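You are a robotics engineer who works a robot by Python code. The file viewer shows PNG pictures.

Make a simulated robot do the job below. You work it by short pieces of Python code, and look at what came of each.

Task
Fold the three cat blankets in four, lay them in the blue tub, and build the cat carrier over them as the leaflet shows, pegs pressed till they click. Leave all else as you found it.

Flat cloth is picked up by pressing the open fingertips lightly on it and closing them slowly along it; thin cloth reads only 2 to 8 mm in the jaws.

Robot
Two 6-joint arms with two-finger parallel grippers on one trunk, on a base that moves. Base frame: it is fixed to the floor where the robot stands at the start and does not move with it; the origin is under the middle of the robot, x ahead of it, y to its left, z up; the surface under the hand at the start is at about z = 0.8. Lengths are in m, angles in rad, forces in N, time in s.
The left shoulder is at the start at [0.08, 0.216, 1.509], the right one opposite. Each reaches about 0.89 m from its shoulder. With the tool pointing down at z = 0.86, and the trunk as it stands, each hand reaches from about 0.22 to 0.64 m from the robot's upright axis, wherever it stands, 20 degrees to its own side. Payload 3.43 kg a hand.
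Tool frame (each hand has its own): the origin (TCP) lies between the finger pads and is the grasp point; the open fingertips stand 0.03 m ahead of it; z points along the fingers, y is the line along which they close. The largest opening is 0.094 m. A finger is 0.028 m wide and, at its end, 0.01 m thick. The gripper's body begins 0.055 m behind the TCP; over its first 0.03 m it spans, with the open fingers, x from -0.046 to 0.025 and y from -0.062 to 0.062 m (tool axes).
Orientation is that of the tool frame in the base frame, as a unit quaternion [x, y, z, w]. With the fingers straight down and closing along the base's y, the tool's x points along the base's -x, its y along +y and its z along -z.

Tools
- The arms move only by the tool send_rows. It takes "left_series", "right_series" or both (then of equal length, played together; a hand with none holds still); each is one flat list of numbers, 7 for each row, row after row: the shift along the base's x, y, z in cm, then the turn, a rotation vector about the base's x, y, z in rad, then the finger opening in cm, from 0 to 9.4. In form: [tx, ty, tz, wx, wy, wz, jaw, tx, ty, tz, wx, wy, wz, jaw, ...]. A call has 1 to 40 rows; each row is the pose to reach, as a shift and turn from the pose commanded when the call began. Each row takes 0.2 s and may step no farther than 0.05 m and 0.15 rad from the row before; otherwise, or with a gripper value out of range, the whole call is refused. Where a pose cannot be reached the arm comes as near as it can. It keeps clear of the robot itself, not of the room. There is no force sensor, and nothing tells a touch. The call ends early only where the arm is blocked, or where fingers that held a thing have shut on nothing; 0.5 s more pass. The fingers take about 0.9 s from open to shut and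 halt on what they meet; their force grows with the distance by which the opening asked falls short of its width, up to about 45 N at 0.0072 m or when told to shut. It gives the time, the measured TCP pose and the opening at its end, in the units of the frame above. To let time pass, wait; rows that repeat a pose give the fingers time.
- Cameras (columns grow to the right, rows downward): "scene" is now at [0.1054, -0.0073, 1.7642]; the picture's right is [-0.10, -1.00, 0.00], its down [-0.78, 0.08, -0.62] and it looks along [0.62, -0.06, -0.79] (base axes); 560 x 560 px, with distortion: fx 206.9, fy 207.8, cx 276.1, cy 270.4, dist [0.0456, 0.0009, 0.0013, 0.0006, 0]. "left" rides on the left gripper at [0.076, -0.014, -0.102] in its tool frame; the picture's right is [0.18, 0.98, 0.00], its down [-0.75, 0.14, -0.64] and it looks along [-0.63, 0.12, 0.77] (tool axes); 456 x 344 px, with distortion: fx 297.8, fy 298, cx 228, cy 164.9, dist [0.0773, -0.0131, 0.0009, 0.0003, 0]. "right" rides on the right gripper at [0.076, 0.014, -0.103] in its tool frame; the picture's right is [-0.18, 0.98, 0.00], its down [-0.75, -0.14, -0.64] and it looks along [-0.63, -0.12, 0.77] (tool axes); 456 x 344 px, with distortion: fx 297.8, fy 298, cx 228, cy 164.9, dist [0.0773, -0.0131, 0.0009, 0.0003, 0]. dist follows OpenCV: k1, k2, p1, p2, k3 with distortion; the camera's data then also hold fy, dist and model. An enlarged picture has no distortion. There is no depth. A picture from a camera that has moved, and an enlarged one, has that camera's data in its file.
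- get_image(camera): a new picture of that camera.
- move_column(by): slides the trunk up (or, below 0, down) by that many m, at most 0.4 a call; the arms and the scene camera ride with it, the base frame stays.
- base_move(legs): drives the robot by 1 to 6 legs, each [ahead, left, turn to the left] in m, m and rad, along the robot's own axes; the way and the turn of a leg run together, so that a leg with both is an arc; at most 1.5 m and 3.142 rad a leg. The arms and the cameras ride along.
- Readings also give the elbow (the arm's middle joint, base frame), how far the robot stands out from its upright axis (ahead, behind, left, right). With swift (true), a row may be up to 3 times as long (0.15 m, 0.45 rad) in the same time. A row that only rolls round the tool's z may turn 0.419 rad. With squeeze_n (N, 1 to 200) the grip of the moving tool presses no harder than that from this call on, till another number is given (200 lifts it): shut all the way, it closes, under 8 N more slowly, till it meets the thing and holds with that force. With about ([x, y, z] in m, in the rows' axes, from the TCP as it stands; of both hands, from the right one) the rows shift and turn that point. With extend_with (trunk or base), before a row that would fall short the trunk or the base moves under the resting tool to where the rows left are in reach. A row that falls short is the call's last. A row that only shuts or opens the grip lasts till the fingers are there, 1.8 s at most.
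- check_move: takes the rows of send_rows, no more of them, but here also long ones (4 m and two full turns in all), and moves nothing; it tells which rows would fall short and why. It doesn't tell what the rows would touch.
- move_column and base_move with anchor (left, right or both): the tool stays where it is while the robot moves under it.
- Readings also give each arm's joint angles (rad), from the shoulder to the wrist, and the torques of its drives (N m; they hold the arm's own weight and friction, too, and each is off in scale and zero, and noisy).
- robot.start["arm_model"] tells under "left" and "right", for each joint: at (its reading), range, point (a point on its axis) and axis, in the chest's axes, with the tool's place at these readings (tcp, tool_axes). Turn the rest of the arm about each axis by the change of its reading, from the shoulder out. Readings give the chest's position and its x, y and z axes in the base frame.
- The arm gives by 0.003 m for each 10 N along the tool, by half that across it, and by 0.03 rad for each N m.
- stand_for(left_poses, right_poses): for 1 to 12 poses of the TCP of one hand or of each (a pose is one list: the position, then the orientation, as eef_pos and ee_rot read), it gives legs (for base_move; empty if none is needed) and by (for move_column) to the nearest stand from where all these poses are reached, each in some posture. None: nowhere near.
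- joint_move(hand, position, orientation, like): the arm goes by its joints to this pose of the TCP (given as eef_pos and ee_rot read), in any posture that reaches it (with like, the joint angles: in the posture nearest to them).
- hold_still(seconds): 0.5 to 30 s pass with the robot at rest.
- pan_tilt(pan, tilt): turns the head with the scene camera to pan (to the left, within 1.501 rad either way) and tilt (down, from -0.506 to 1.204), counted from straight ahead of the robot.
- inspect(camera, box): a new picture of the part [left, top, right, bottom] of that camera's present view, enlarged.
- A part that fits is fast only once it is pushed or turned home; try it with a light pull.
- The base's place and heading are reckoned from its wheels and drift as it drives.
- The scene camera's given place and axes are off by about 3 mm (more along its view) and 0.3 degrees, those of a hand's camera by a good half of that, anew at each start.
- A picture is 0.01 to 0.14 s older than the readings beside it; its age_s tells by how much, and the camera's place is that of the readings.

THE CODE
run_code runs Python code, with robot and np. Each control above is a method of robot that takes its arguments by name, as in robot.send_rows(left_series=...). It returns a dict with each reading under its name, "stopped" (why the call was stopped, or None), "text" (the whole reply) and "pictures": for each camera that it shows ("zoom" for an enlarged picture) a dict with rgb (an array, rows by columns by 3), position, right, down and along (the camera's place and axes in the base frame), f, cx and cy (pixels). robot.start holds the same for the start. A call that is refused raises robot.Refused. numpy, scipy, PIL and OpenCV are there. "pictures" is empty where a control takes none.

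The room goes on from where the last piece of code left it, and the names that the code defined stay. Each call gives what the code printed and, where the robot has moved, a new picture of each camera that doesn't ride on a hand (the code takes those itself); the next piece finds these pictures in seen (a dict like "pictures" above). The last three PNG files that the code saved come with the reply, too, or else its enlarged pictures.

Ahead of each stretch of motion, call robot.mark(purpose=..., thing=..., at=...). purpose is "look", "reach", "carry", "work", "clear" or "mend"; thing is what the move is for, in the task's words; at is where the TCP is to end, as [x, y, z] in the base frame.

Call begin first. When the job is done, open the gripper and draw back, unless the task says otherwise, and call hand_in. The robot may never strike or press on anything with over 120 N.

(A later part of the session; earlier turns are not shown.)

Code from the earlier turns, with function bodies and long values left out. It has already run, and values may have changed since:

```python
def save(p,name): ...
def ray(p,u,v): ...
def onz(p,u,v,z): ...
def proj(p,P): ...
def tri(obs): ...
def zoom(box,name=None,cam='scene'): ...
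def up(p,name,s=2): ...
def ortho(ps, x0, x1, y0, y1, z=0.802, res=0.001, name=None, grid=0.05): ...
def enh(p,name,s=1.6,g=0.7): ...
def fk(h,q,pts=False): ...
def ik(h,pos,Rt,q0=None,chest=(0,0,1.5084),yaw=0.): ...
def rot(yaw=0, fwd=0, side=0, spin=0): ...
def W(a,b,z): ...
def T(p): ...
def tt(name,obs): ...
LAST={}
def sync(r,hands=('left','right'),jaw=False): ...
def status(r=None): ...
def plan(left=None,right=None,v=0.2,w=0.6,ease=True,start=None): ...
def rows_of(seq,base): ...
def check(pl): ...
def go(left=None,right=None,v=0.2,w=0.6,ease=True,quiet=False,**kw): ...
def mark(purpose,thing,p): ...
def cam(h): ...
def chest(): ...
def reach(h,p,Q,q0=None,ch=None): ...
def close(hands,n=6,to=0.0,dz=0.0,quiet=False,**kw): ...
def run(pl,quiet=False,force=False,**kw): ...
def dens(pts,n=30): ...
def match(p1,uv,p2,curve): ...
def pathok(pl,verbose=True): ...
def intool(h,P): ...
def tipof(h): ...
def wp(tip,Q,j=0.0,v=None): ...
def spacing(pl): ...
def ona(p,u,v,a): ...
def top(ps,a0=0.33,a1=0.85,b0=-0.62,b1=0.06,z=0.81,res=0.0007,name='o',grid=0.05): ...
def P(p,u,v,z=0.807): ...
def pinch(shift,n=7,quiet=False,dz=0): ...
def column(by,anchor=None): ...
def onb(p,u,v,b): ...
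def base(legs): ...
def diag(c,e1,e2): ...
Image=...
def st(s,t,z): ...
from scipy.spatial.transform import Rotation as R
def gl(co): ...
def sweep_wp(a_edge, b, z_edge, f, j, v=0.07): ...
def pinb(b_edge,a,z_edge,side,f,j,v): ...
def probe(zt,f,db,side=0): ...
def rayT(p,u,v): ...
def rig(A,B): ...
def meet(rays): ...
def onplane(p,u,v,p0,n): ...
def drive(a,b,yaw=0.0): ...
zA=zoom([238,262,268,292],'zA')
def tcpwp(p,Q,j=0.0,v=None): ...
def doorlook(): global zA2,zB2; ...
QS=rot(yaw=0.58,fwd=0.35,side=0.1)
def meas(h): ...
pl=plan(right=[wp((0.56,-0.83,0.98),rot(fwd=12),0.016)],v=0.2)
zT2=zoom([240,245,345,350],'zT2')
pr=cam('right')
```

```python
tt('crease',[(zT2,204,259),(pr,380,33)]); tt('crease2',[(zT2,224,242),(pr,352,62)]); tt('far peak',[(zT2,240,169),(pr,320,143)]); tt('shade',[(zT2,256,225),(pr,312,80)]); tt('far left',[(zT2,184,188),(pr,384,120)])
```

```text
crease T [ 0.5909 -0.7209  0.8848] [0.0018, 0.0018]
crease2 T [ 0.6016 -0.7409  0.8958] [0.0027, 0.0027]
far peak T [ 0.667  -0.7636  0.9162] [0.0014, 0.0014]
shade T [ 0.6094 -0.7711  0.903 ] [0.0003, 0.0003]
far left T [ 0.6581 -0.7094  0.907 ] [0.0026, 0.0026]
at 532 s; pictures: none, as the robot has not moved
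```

```python
def pinr(b_edge,a,z_edge,side,f,j,v):
    Q=rot(fwd=f,side=side); h=j/2+0.010
    y=Q[:,1]*np.sign(Q[1,1]); x=Q[:,0]*np.sign(-Q[0,0])
    low=np.array([a-0.014,b_edge,z_edge])
    return wp(low+h*y-0.014*x,Q,j,v)
mark('work','green cat blanket',(0.595,-0.74,0.87))
wr=[pinr(-0.828,0.595,0.89,3,10,0.016,0.14),pinr(-0.828,0.595,0.863,3,10,0.016,0.04),pinr(-0.828,0.595,0.863,3,11,0.094,0.022),
    pinr(-0.824,0.595,0.872,-1,12,0.094,0.03),pinr(-0.79,0.595,0.872,-1,13,0.094,0.05),pinr(-0.79,0.59,0.93,0,13,0.08,0.12),wp((0.46,-0.90,1.07),rot(fwd=16),0.05,0.25)]
pl=plan(right=wr,v=0.15)
pathok(pl); run(pl)
zT2=zoom([240,245,345,350],'zT2'); enh(zT2,'zT2e',1.9,0.8)
pr=cam('right'); enh(pr,'r',2.2,0.9)
```

```text
right 39 worst 0.0000 end [ 0.09  0.15  0.    2.    0.03 -1.87 -0.08] min [-0.26  0.15  0.    0.55 -0.09 -1.87 -0.08] max [ 0.09  0.67  0.    2.    0.04 -1.01  0.3 ]
left at [ 0.597  -0.42    1.1097] err [ 0.1 -0.  -0.1] rot err 0.004 jaw 0.0589 q [ 0.03  0.64  0.    1.29  0.   -1.82  0.49] tq [ 2.5 19.6 -0.1  6.6 -0.1  0.3  0.1]
right at [ 0.4517 -0.9001  1.099 ] err [-0.1 -0.1  0.2] rot err 0.002 jaw 0.0502 q [ 0.09  0.14  0.    2.    0.02 -1.87 -0.08] tq [-0.7 10.1 -1.   6.9 -0.   0.2 -0.1]
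t 540.6 stopped None chest [-0.0594 -0.6517  1.5076]
at 541 s; pictures: scene, zT2.png, zT2e.png, r.png
```

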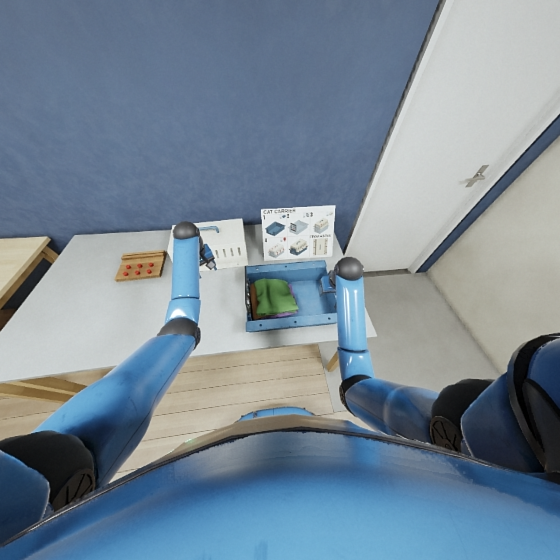

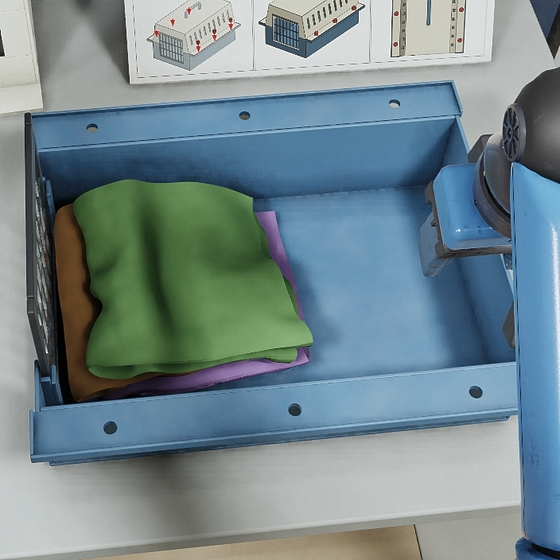

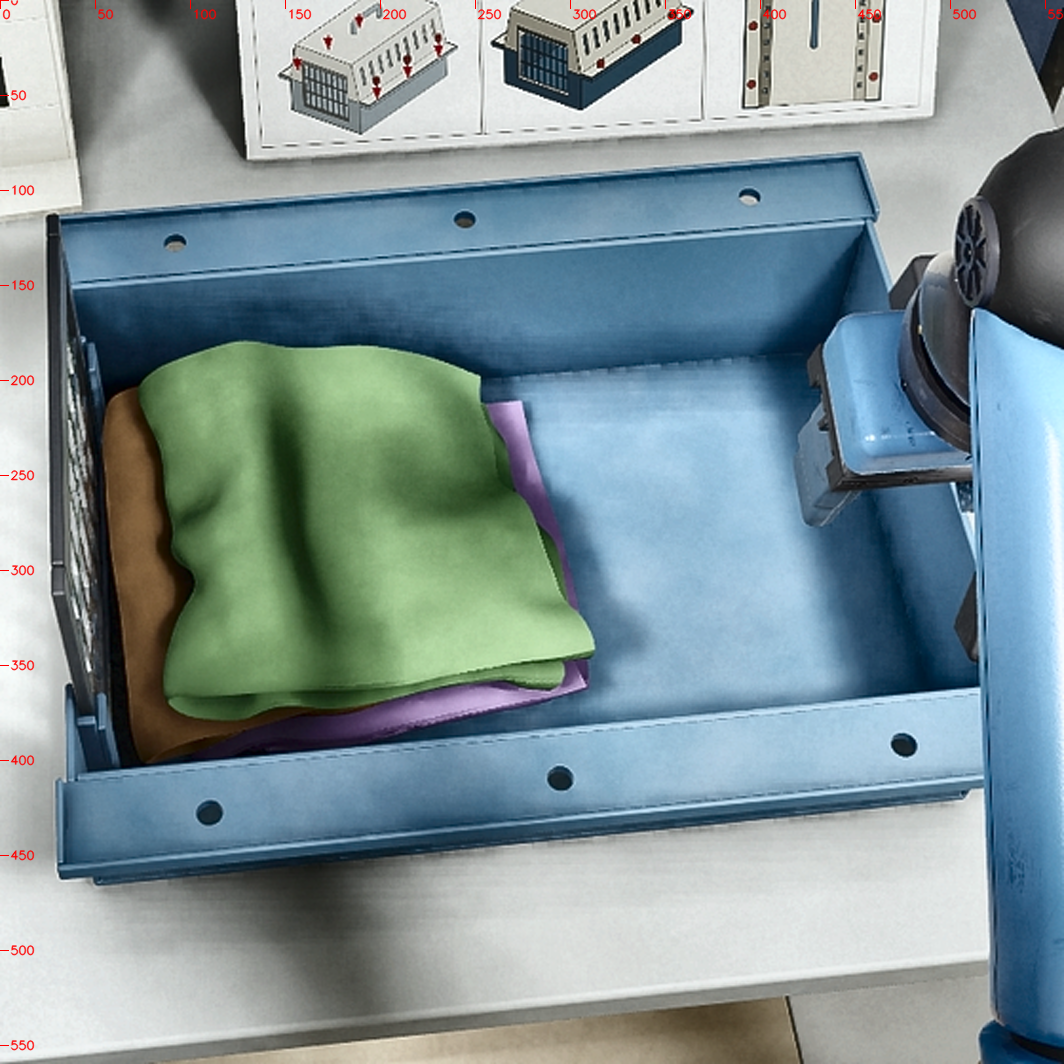

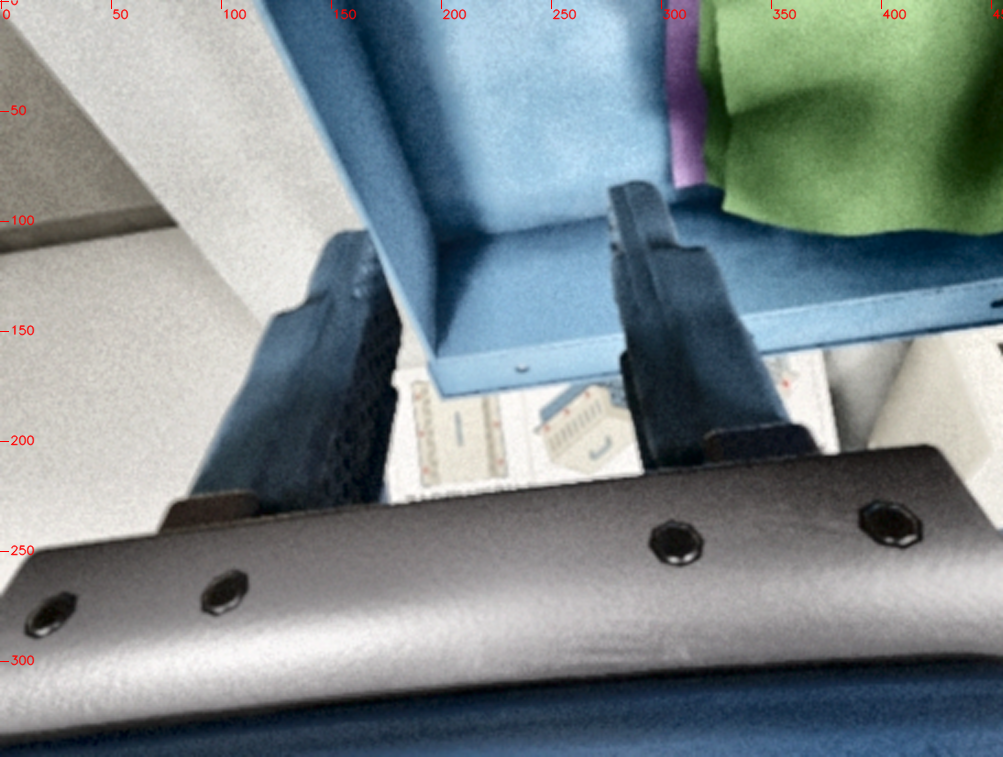

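```python
zA4=zoom([236,258,266,288],'zA4'); enh(zA4,'zA4e',1.8,0.7)
zB4=zoom([236,296,266,326],'zB4'); enh(zB4,'zB4e',1.8,0.7)
pl_=cam('left'); enh(pl_,'l',2.2,1.2)
for n in ('zA4e','zB4e','l'): Image.open(n+'.png').save(n+'_.png')
```

```text
at 541 s; pictures: zA4e_.png, zB4e_.png, l_.png
```

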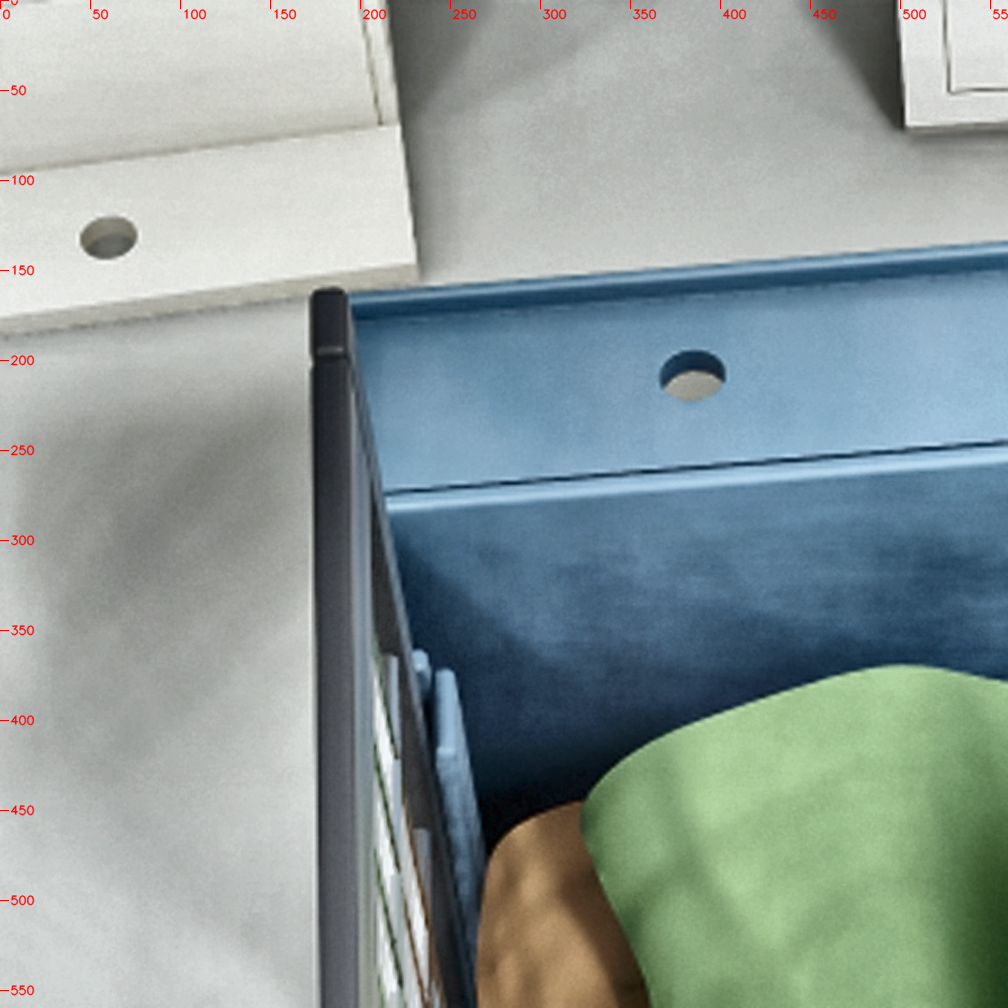

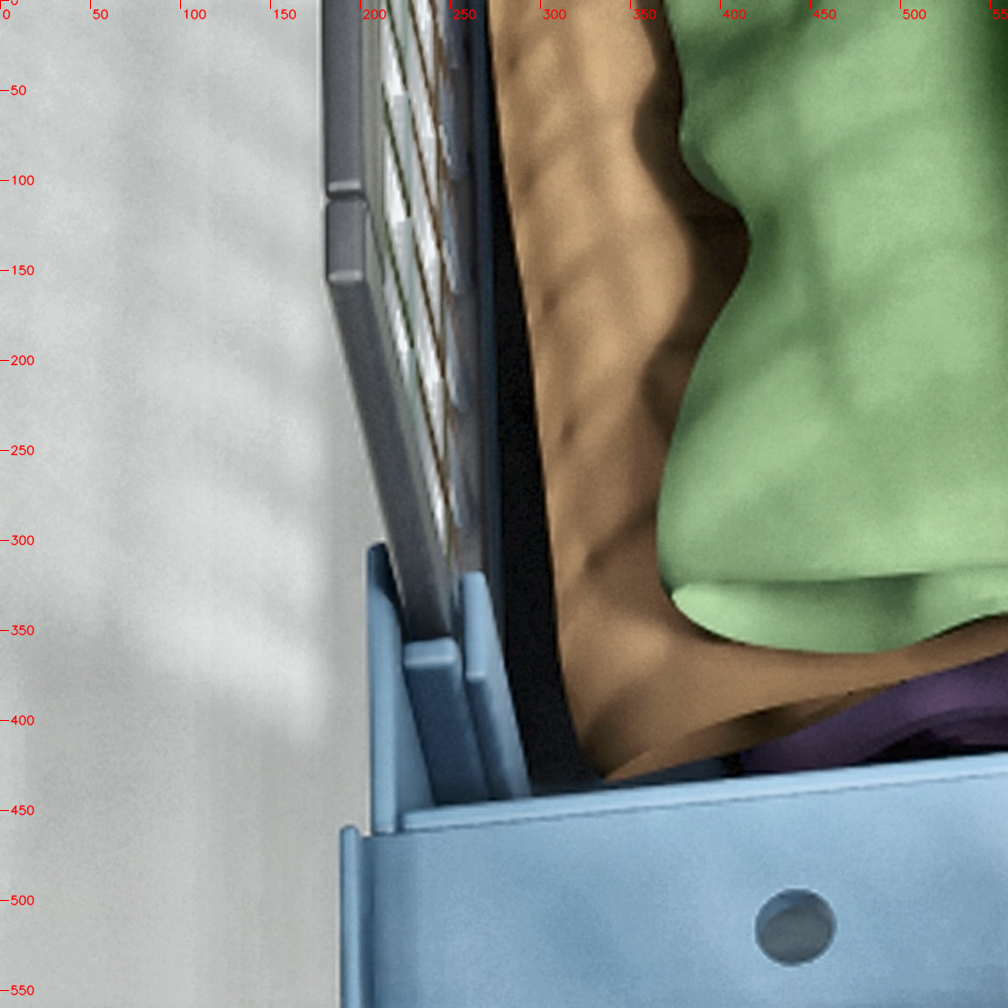

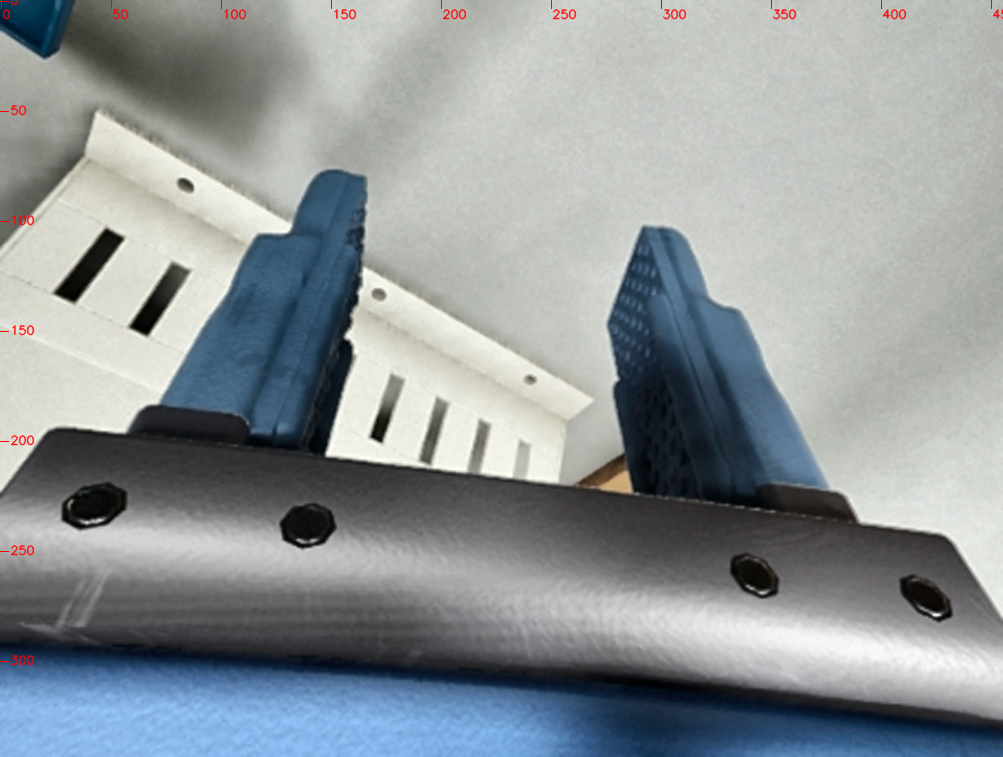

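```python
print('door top far',P(zA4,173,162,1.015),P(zA4,193,161,1.015),'near',P(zB4,182,155,1.015),P(zB4,202,154,1.015))
zS1=zoom([165,205,255,295],'zS1'); enh(zS1,'zS1e',1.9,1.4)
mark('reach','top shell',(1.0,-0.355,0.975))
pl=plan(left=[wp((0.56,-0.36,1.075),rot(yaw=4,fwd=25,spin=90),0.045)],right=[wp((0.40,-0.90,1.08),rot(fwd=18),0.05)],v=0.2,w=0.74)
pathok(pl); run(pl,quiet=True)
drive(0.224,-0.60)
zS2=zoom([170,215,290,335],'zS2'); enh(zS2,'zS2e',1.9,1.4)
for n in ('zS1e','zS2e'): Image.open(n+'.png').save(n+'_.png')
pl_=cam('left'); enh(pl_,'l',2.2,1.2)
```

```text
door top far [ 0.6715 -0.5705  1.015 ] [ 0.6713 -0.576   1.015 ] near [ 0.4732 -0.5725  1.015 ] [ 0.473  -0.5773  1.015 ]
left 10 worst 0.0000 end [ 0.15  0.31  0.    1.73  0.04 -1.61  1.49] min [ 0.03  0.31  0.    1.31  0.01 -1.82  0.53] max [ 0.15  0.63  0.    1.73  0.06 -1.61  1.49]
right 10 worst 0.0000 end [ 0.11 -0.02  0.    2.22  0.03 -1.89 -0.09] min [ 0.09 -0.02  0.    2.01  0.03 -1.89 -0.09] max [ 0.11  0.14  0.    2.22  0.03 -1.87 -0.08]
left at [ 0.8282 -0.3084  1.1027] err [0. 0. 0.] rot err 0.000 jaw 0.0459 q [ 0.15  0.32  0.    1.74  0.03 -1.62  1.5 ] tq [ 2.7 15.3 -0.   6.6 -0.   0.6  0. ]
right at [ 0.6726 -0.8477  1.1088] err [0. 0. 0.] rot err 0.000 jaw 0.0502 q [ 0.11 -0.02  0.    2.22  0.04 -1.9  -0.09] tq [-0.7  7.7 -0.2  6.2  0.1  0.3 -0.1]
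t 546.9 stopped None chest [ 0.2218 -0.6004  1.5076]
[0.1395, -0.6256, -0.134] (array([ 0.2218, -0.6004,  1.5076]), np.float64(0.0034043853226346232))
stopped None
at 547 s; pictures: scene, zS1e_.png, zS2e_.png, l.png
```

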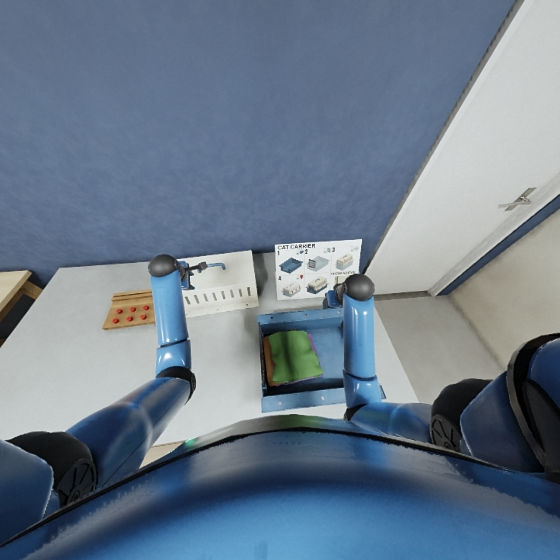

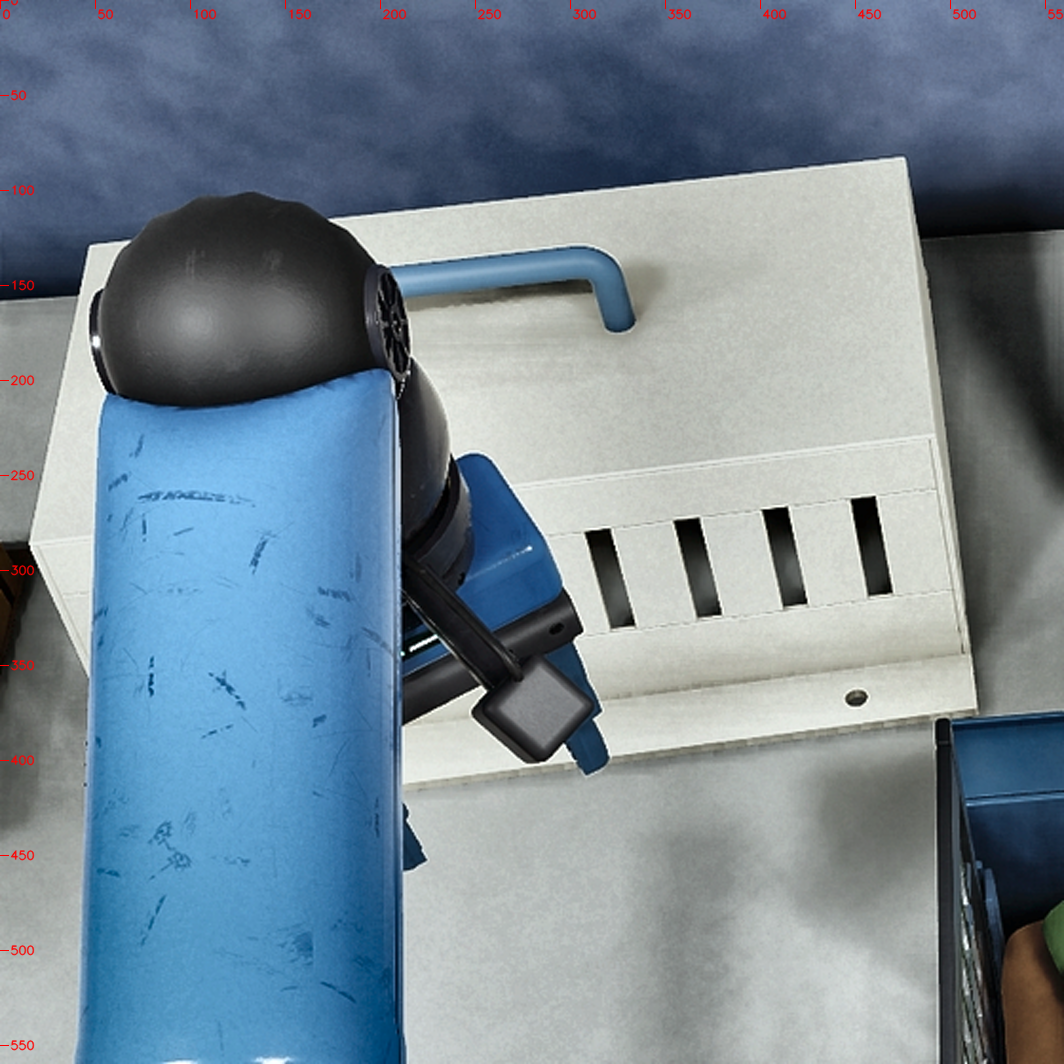

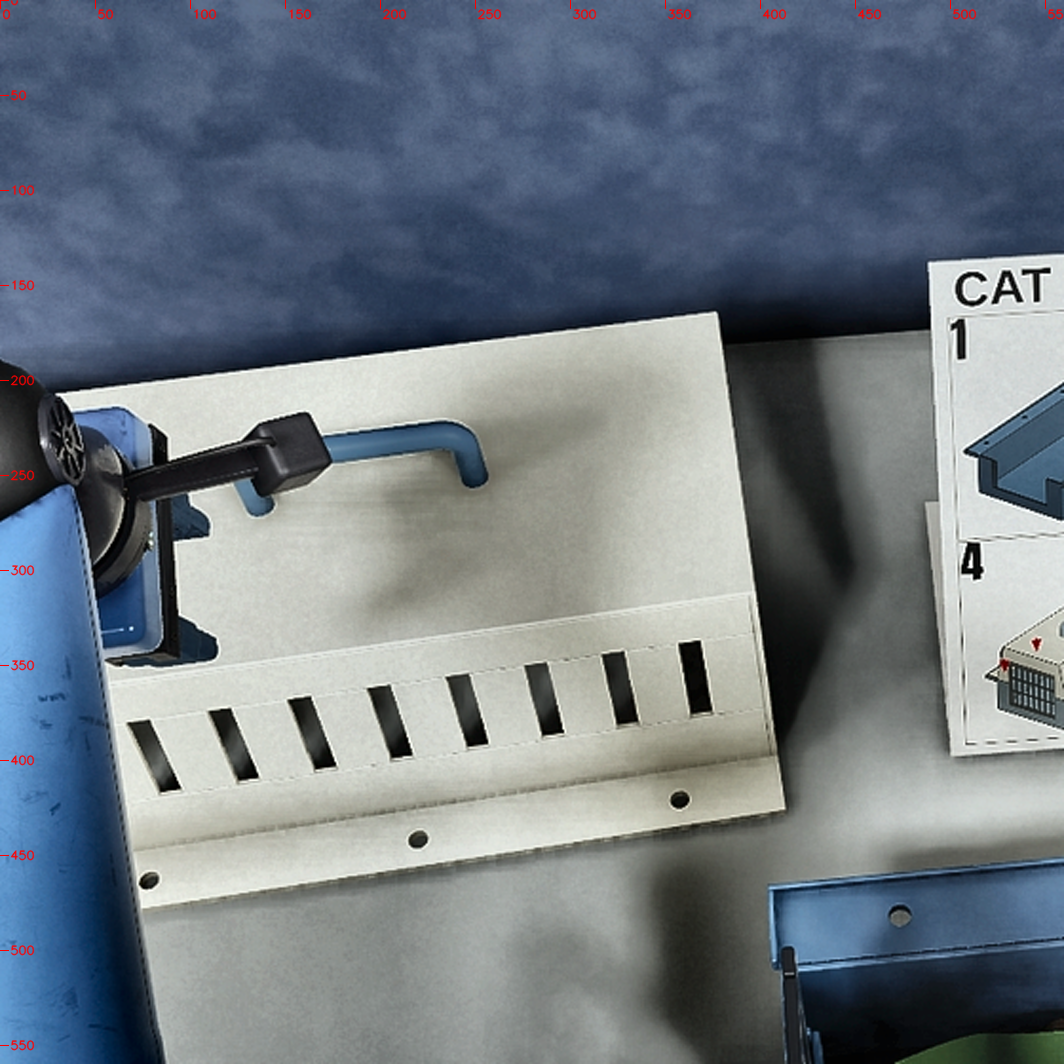

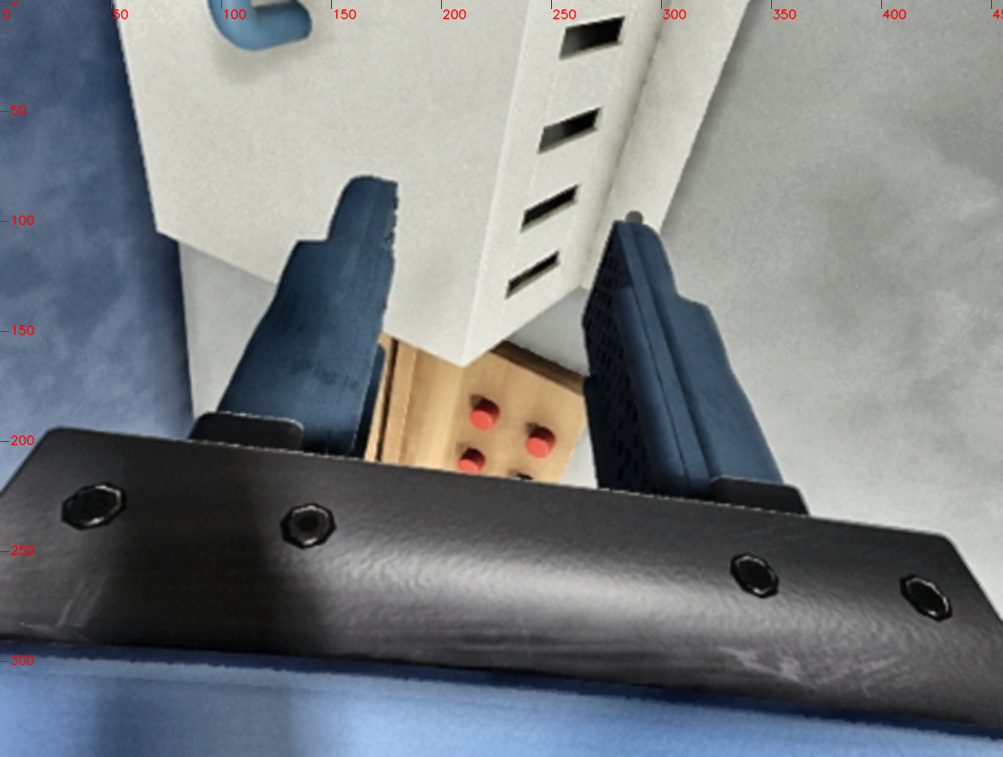

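```python
H=[P(zS2,*uv,0.8045) for uv in [(79,463),(220,442),(358,421)]]; print(np.round(H,4))
print('corner',P(zS2,414,425,0.8045),P(zS1,514,373,0.8045),'hole',P(zS1,450.5,367,0.8045))
dv=(P(zS2,414,425,0.8045)-P(zS1,514,373,0.8045)+H[2]-P(zS1,450.5,367,0.8045))/2; print(dv)
def r1(u,v):
    o,d=rayT(zS1,u,v); return o+dv,d
print('roof FR',meet([r1(476,82),rayT(zS2,378,164)]))
print('roof NR',meet([r1(492,228),rayT(zS2,395,311)]))
print('roof NL',meet([r1(16,286),rayT(pl_,210,166)]))
print('roof FL',meet([r1(47,129),rayT(pl_,71,105)]))
print('leg R',meet([r1(326.5,169),rayT(zS2,249.5,250)]))
print('leg L',meet([rayT(zS2,137.5,265),rayT(pl_,136,11)]))
```

```text
[[ 0.8409 -0.2066  0.8045]
 [ 0.8522 -0.3555  0.8045]
 [ 0.8642 -0.5056  0.8045]]
corner [ 0.8535 -0.5672  0.8045] [ 0.8526 -0.5659  0.8045] hole [ 0.8659 -0.5051  0.8045]
[-0.0004 -0.0009  0.    ]
roof FR (array([ 1.1274, -0.5453,  0.9366]), [0.0003, 0.0003])
roof NR (array([ 0.9182, -0.5598,  0.933 ]), [0.0014, 0.0014])
roof NL (array([ 0.8841, -0.144 ,  0.936 ]), [0.0022, 0.0022])
roof FL (array([ 1.089 , -0.1322,  0.9435]), [0.0024, 0.0024])
leg R (array([ 1.015 , -0.4032,  0.932 ]), [0.0009, 0.0009])
leg L (array([ 0.9823, -0.2922,  0.9614]), [0.0023, 0.0023])
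at 547 s; pictures: none, as the robot has not moved
```

```python
ys=0.078; nS=np.array([np.cos(ys),np.sin(ys),0]); SC=np.array([1.0055,-0.3442,0.8005])
print('legs',P(zS2,137.5,265,0.934),P(zS2,249.5,250,0.934))
print('bar',onplane(zS2,200,233,SC,nS),onplane(zS2,200,225,SC,nS),onplane(zS2,200,241,SC,nS))
o,d=r1(260,142); print('bar1',o+d*((SC-o)@nS)/(d@nS))
zq=zoom([195,255,235,280],'zq'); enh(zq,'zqe',1.6,1.0)
c,y=chest()
for f in (20,25,30):
    Q=rot(yaw=4.46,fwd=f,spin=90)
    print(f,[(ch,np.round(reach('left',np.array([1.0055,-0.344,0.97])-0.006*Q[:,2],Q,ch=np.array([c[0],c[1],ch]))[0][[1,3,5]],2).tolist(),round(reach('left',np.array([1.0055,-0.344,0.97])-0.006*Q[:,2],Q,ch=np.array([c[0],c[1],ch]))[1],4)) for ch in (1.46,1.43,1.40,1.37)])
```

```text
legs [ 1.0034 -0.2839  0.934 ] [ 1.0132 -0.4028  0.934 ]
bar [ 1.0067 -0.3598  0.9756] [ 1.0069 -0.3627  0.988 ] [ 1.0065 -0.3569  0.9629]
bar1 [ 1.0063 -0.354   0.9764]
20 [(1.46, [1.03, 0.22, -0.87], 0.0113), (1.43, [1.08, 0.22, -0.94], 0.0015), (1.4, [0.97, 0.54, -1.16], 0.0), (1.37, [0.94, 0.69, -1.28], 0.0)]
25 [(1.46, [1.02, 0.22, -0.8], 0.0013), (1.43, [0.89, 0.58, -1.03], 0.0), (1.4, [0.86, 0.73, -1.16], 0.0), (1.37, [0.85, 0.84, -1.26], 0.0)]
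30 [(1.46, [0.84, 0.55, -0.87], 0.0), (1.43, [0.8, 0.73, -1.01], 0.0), (1.4, [0.78, 0.86, -1.11], 0.0), (1.37, [0.78, 0.95, -1.21], 0.0)]
at 547 s; pictures: zq.png, zqe.png
```

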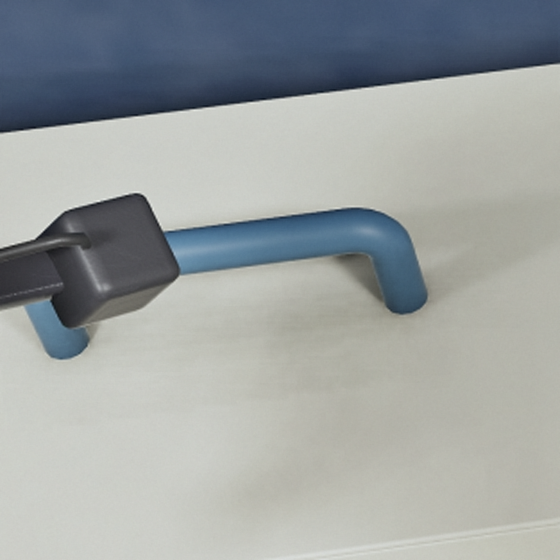

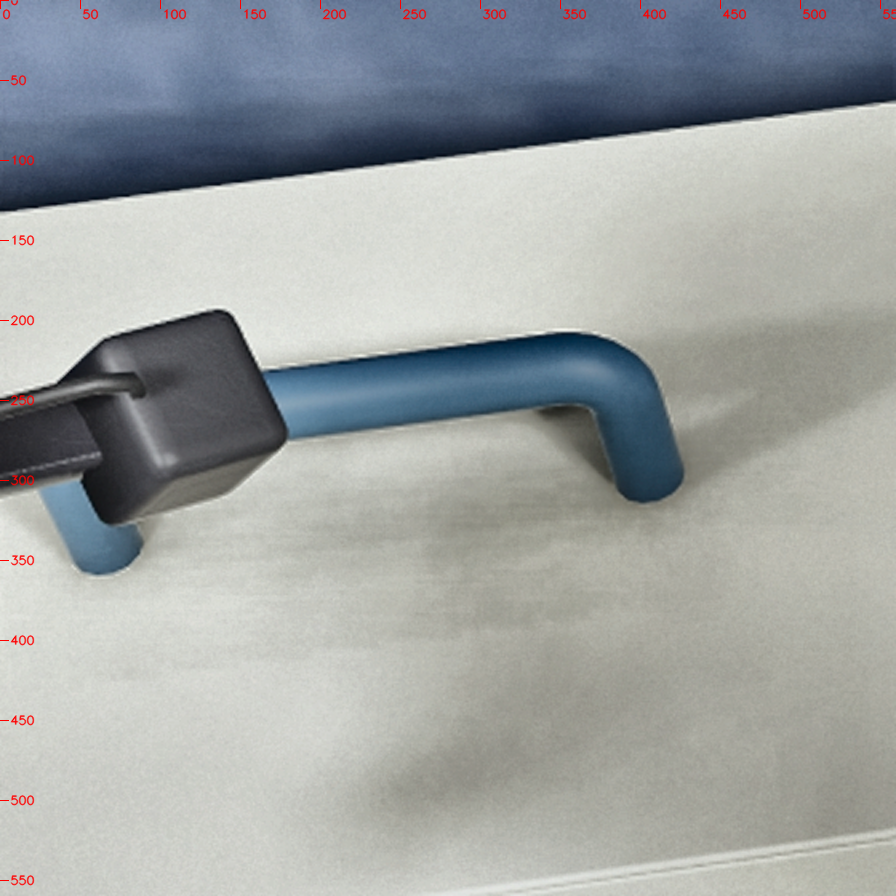

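```python
QH=rot(yaw=4.46,fwd=24,spin=90)
lS=np.array([-np.sin(ys),np.cos(ys),0])
BAR=np.array([1.0055,-0.3442,0.9752])-0.004*lS
GH=BAR-0.002*QH[:,2]
mark('reach','top shell',GH)
pl=plan(left=[tcpwp(GH-0.055*QH[:,2]+[0,0,0.082],QH,0.036)],v=0.18)
pathok(pl); run(pl,quiet=True)
column(-0.082)
pl_=cam('left'); enh(pl_,'l',2.2,1.2)
```

```text
left 7 worst 0.0000 end [ 0.04  0.78  0.    0.98 -0.01 -1.33  1.6 ] min [ 0.04  0.33  0.    0.98 -0.01 -1.61  1.5 ] max [ 0.15  0.78  0.    1.71  0.03 -1.33  1.6 ]
left at [ 0.983  -0.3502  1.028 ] err [ 0.3 -0.2  0.3] rot err 0.005 jaw 0.0367 q [ 0.04  0.78  0.    0.98 -0.01 -1.34  1.6 ] tq [ 2.8 21.7 -0.   6.9 -0.1  0.7  0.1]
right at [ 0.6727 -0.8476  1.0276] err [0.1 0.1 0.4] rot err 0.002 jaw 0.0502 q [ 0.11 -0.02  0.    2.22  0.04 -1.9  -0.09] tq [-1.   7.1 -0.3  6.6 -0.   0.4 -0.1]
t 550.3 stopped None chest [ 0.2219 -0.6004  1.426 ]
at 550 s; pictures: scene, l.png
```

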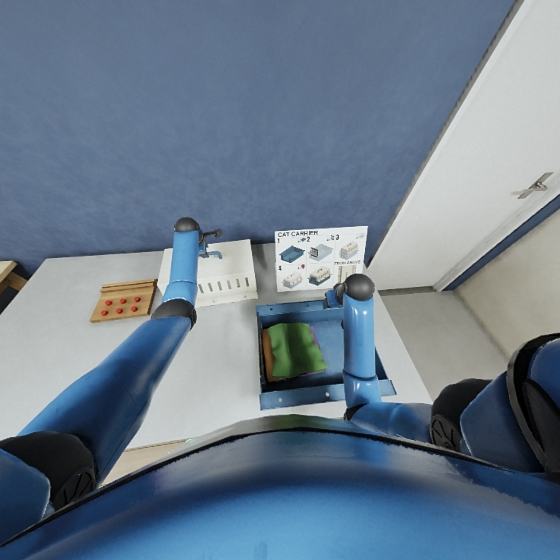

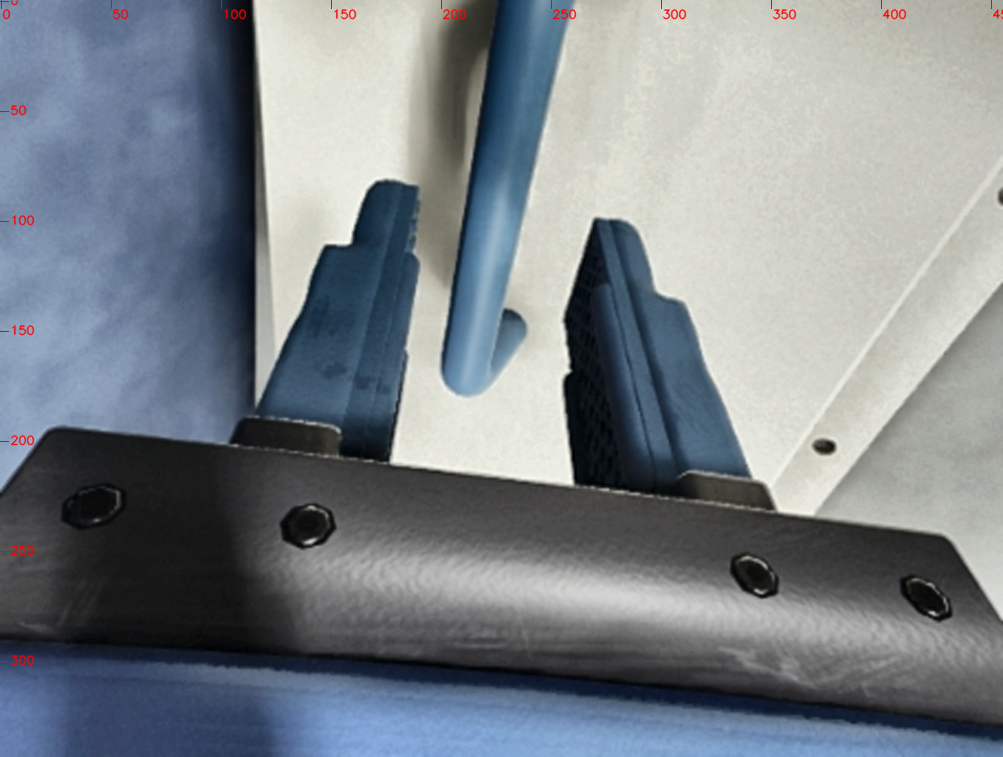

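```python
for uv in [(242.5,1),(223,100),(214.5,150)]:
    q=P(pl_,*uv,0.9752); print(q,(q-BAR)@nS)
print('leg',P(pl_,231,148,0.934),'hole',P(pl_,374,202.5,0.8045))
```

```text
[ 1.0115 -0.3932  0.9752] 0.002193649338285842
[ 1.0079 -0.341   0.9752] 0.0026581517980631677
[ 1.0043 -0.3037  0.9752] 0.00198047014940436
leg [ 1.0031 -0.2797  0.934 ] hole [ 0.8417 -0.2019  0.8045]
at 550 s; pictures: none, as the robot has not moved
```

```python
BAR=BAR+0.0022*nS+0.004*lS; GH=BAR-0.003*QH[:,2]
pl=plan(left=[tcpwp(GH-0.03*QH[:,2],QH,0.033,0.08),tcpwp(GH,QH,0.033,0.05)],v=0.1)
pathok(pl); run(pl)
close(['left'],6)
pl_=cam('left'); enh(pl_,'l',2,1.2)
zS3=zoom([160,200,280,320],'zS3')
```

```text
left 7 worst 0.0000 end [ 0.05  0.93  0.    0.53 -0.01 -1.04  1.6 ] min [ 0.04  0.78  0.    0.53 -0.01 -1.32  1.6 ] max [ 0.05  0.93  0.    0.95 -0.01 -1.04  1.6 ]
left at [ 1.006  -0.3441  0.9776] err [-0.5 -0.  -0.3] rot err 0.006 jaw 0.0327 q [ 0.05  0.92  0.    0.54 -0.01 -1.04  1.6 ] tq [ 2.7 23.6  0.   6.9 -0.1  0.6  0.1]
right at [ 0.6725 -0.8476  1.0272] err [-0.1  0.1  0. ] rot err 0.002 jaw 0.0502 q [ 0.11 -0.02  0.    2.22  0.04 -1.9  -0.09] tq [-1.1  7.6 -0.6  6.8  0.   0.3 -0.1]
t 552.2 stopped None chest [ 0.2218 -0.6004  1.4259]
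left at [ 1.0064 -0.3441  0.9771] err [-0.1  0.  -0.8] rot err 0.006 jaw 0.0197 q [ 0.05  0.93  0.    0.53 -0.01 -1.04  1.6 ] tq [ 2.6 25.6 -0.1  7.6 -0.1  0.9  0. ]
right at [ 0.6726 -0.8476  1.0272] err [-0.   0.1  0. ] rot err 0.000 jaw 0.0502 q [ 0.11 -0.02  0.    2.22  0.04 -1.9  -0.09] tq [-0.5  7.5 -0.4  6.5  0.   0.3 -0. ]
t 554.5 stopped None chest [ 0.2219 -0.6003  1.4259]
at 555 s; pictures: scene, l.png, zS3.png
```

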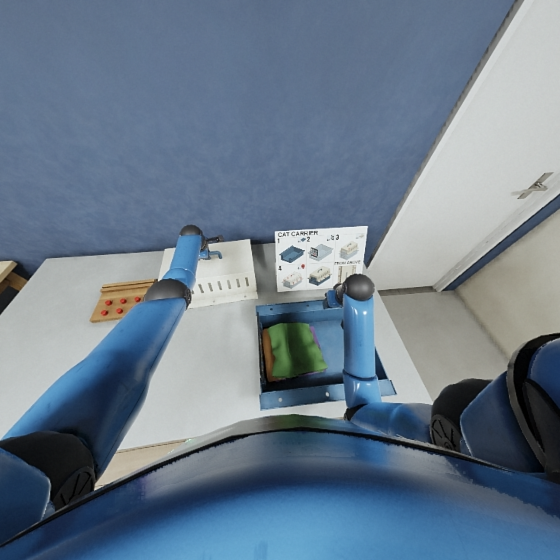

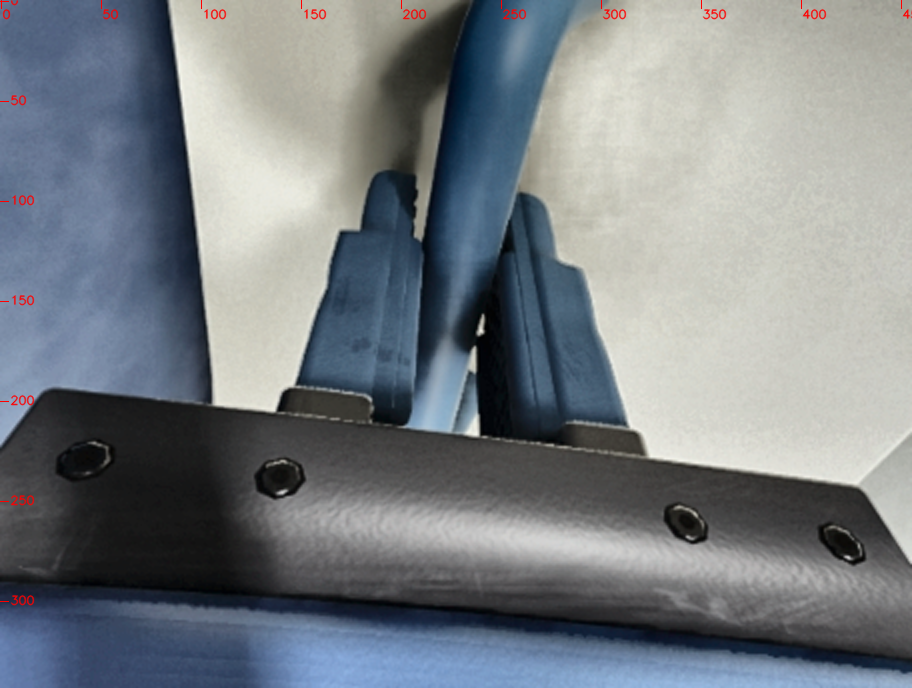

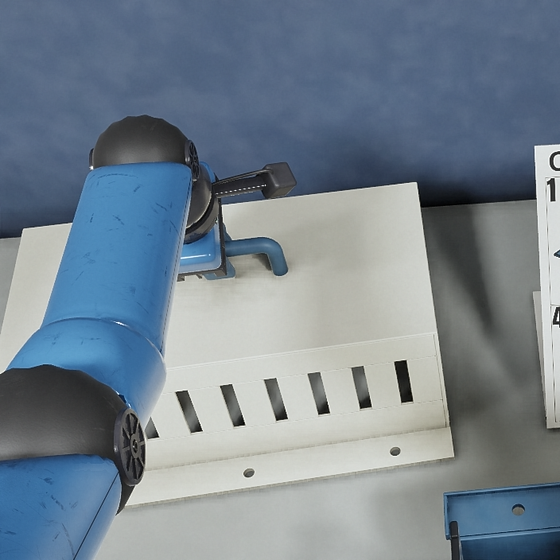

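```python
def toolpose(h):
    Qm=R.from_quat(LAST['r'][h+'_ee_rot']).as_matrix(); return meas(h),np.array([T(Qm[:,i]) for i in range(3)]).T
pG,QG=toolpose('left'); camG=pl_
print([np.round(P(zS3,*uv,0.8045),4) for uv in [(249,472),(395,451),(454,456)]])
mark('carry','top shell',(0.571,-0.776,1.10))
column(0.081)
zS4=zoom([160,200,280,320],'zS4')
pl_=cam('left'); enh(pl_,'l',2,1.2)
p_,Q_=toolpose('left'); print(p_-pG,np.degrees(R.from_matrix(Q_@QG.T).as_rotvec()))
```

```text
[array([ 0.8543, -0.3555,  0.8045]), array([ 0.8655, -0.5048,  0.8045]), array([ 0.8538, -0.5659,  0.8045])]
left at [ 1.0057 -0.3437  1.0579] err [-0.8  0.4 -0.9] rot err 0.007 jaw 0.0197 q [ 0.05  0.92  0.    0.54 -0.01 -1.05  1.6 ] tq [ 2.6 28.1 -0.1  9.2 -0.   1.   0. ]
right at [ 0.6725 -0.8477  1.1075] err [-0.1 -0.  -0.6] rot err 0.000 jaw 0.0502 q [ 0.11 -0.02  0.    2.22  0.04 -1.9  -0.09] tq [-1.   7.9 -0.6  7.   0.1  0.2 -0.1]
t 556.1 stopped None chest [ 0.2223 -0.6002  1.5068]
[-0.0008  0.0004  0.0808] [-0.1076  0.2615 -0.0128]
at 556 s; pictures: scene, zS4.png, l.png
```

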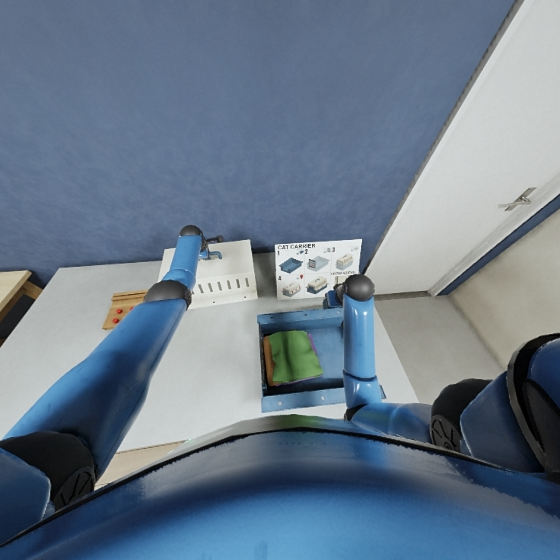

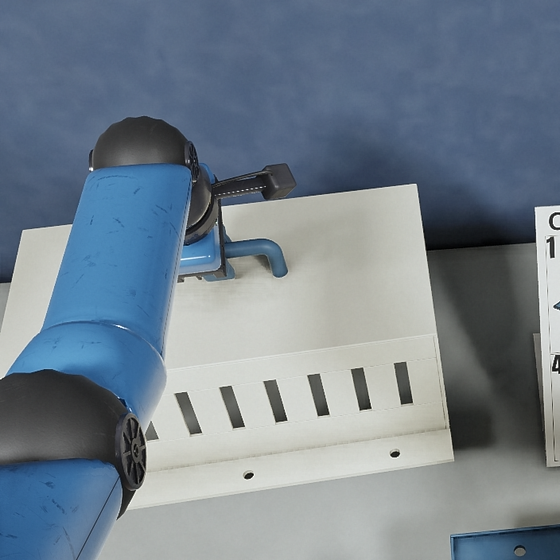

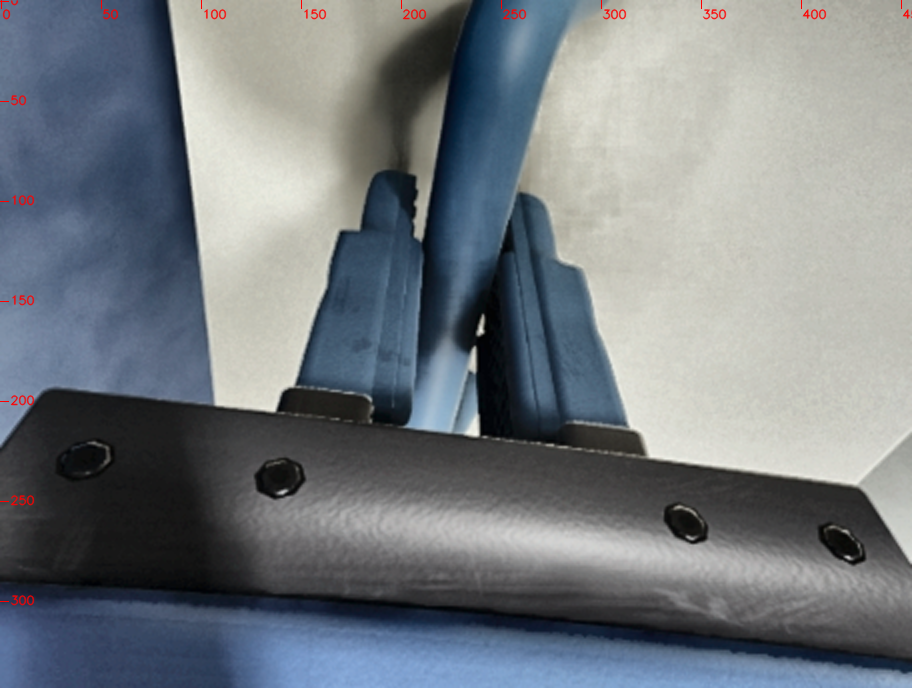

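```python
QP=rot(yaw=0.5,fwd=24,spin=90)
for ba,bb in [(0.0,-0.80),(-0.04,-0.80),(-0.08,-0.80),(-0.04,-0.72),(0.02,-0.68)]:
    out=[]
    for zz in (1.225,1.20,1.0986):
        q,e=reach('left',np.array([0.571,-0.776,zz]),QP,ch=np.array([ba,bb,1.507])); out.append((np.round(q[[0,1,3,4,5]],2).tolist(),round(e,4)))
    print(ba,bb,out)
```

```text
0.0 -0.8 [([-0.44, 0.5, 1.88, -0.19, -1.99], 0.0), ([-0.44, 0.46, 1.86, -0.19, -1.93], 0.0), ([-0.44, 0.33, 1.71, -0.18, -1.66], 0.0)]
-0.04 -0.8 [([-0.41, 0.58, 1.73, -0.18, -1.92], 0.0), ([-0.41, 0.54, 1.71, -0.17, -1.86], 0.0), ([-0.41, 0.42, 1.56, -0.16, -1.6], 0.0)]
-0.08 -0.8 [([-0.38, 0.67, 1.57, -0.16, -1.84], 0.0), ([-0.38, 0.63, 1.55, -0.16, -1.78], 0.0), ([-0.38, 0.53, 1.39, -0.15, -1.53], 0.0)]
-0.04 -0.72 [([-0.55, 0.66, 1.57, -0.23, -1.87], 0.0), ([-0.55, 0.63, 1.55, -0.22, -1.81], 0.0), ([-0.55, 0.53, 1.39, -0.22, -1.56], 0.0)]
0.02 -0.68 [([-0.68, 0.6, 1.69, -0.28, -1.95], 0.0), ([-0.68, 0.57, 1.67, -0.27, -1.89], 0.0), ([-0.68, 0.45, 1.51, -0.26, -1.63], 0.0)]
at 556 s; pictures: none, as the robot has not moved
```

```python
bl=P(zS2,501,397,0.803); print(bl)
o1,d1=rayT(zS2,490,138)
print([np.round(o1+d1*((b_-o1[1])/d1[1]),3) for b_ in (bl[1],)], P(zS2,487,265,0.802))
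pl=plan(left=[tcpwp((0.94,-0.345,1.15),rot(yaw=2.5,fwd=24,spin=90)),tcpwp((0.835,-0.35,1.22),QP)],v=0.15)
pathok(pl); check(pl)
```

```text
[ 0.8807 -0.6664  0.803 ]
[array([ 1.009, -0.666,  1.085])] [ 1.0708 -0.6673  0.802 ]
left 10 worst 0.0000 end [ 0.07  0.49  0.    1.88  0.03 -1.95  1.52] min [ 0.05  0.49  0.    0.63 -0.01 -1.95  1.52] max [ 0.07  0.89  0.    1.88  0.03 -1.1   1.59]
10 rows; check: every row is in reach
at 556 s; pictures: scene
```

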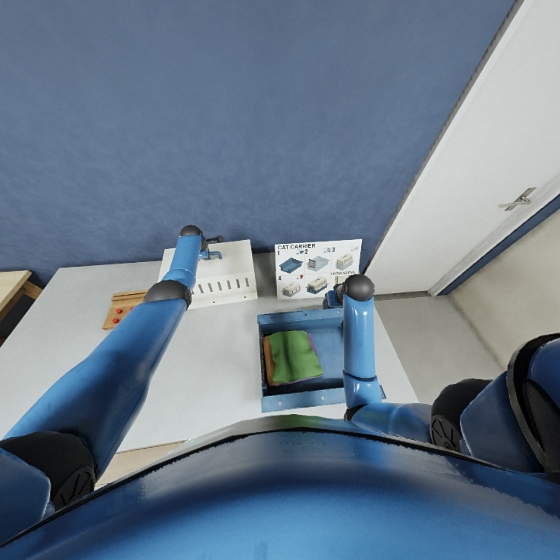

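```python
run(pl,quiet=True)
drive(-0.04,-0.80)
zT3=zoom([185,225,325,345],'zT3'); enh(zT3,'zT3e',1.9,1.0)
pl_=cam('left'); enh(pl_,'l',1.5,1.2)
```

```text
left at [ 0.5779 -0.5502  1.2201] err [0. 0. 0.] rot err 0.000 jaw 0.0197 q [ 0.07  0.49  0.    1.88  0.02 -1.96  1.52] tq [ 2.7 19.8  0.1  7.4  0.   1.1  0.1]
right at [ 0.414  -1.0477  1.1076] err [0. 0. 0.] rot err 0.000 jaw 0.0502 q [ 0.11 -0.02  0.    2.22  0.04 -1.9  -0.09] tq [-0.9  7.4 -0.9  6.9  0.   0.3 -0.1]
t 562.4 stopped None chest [-0.0352 -0.7981  1.5068]
[-0.1435, -0.7859, -0.141] (array([-0.0352, -0.7981,  1.5068]), np.float64(-0.001446256512274896))
stopped None
at 562 s; pictures: scene, zT3.png, zT3e.png, l.png
```

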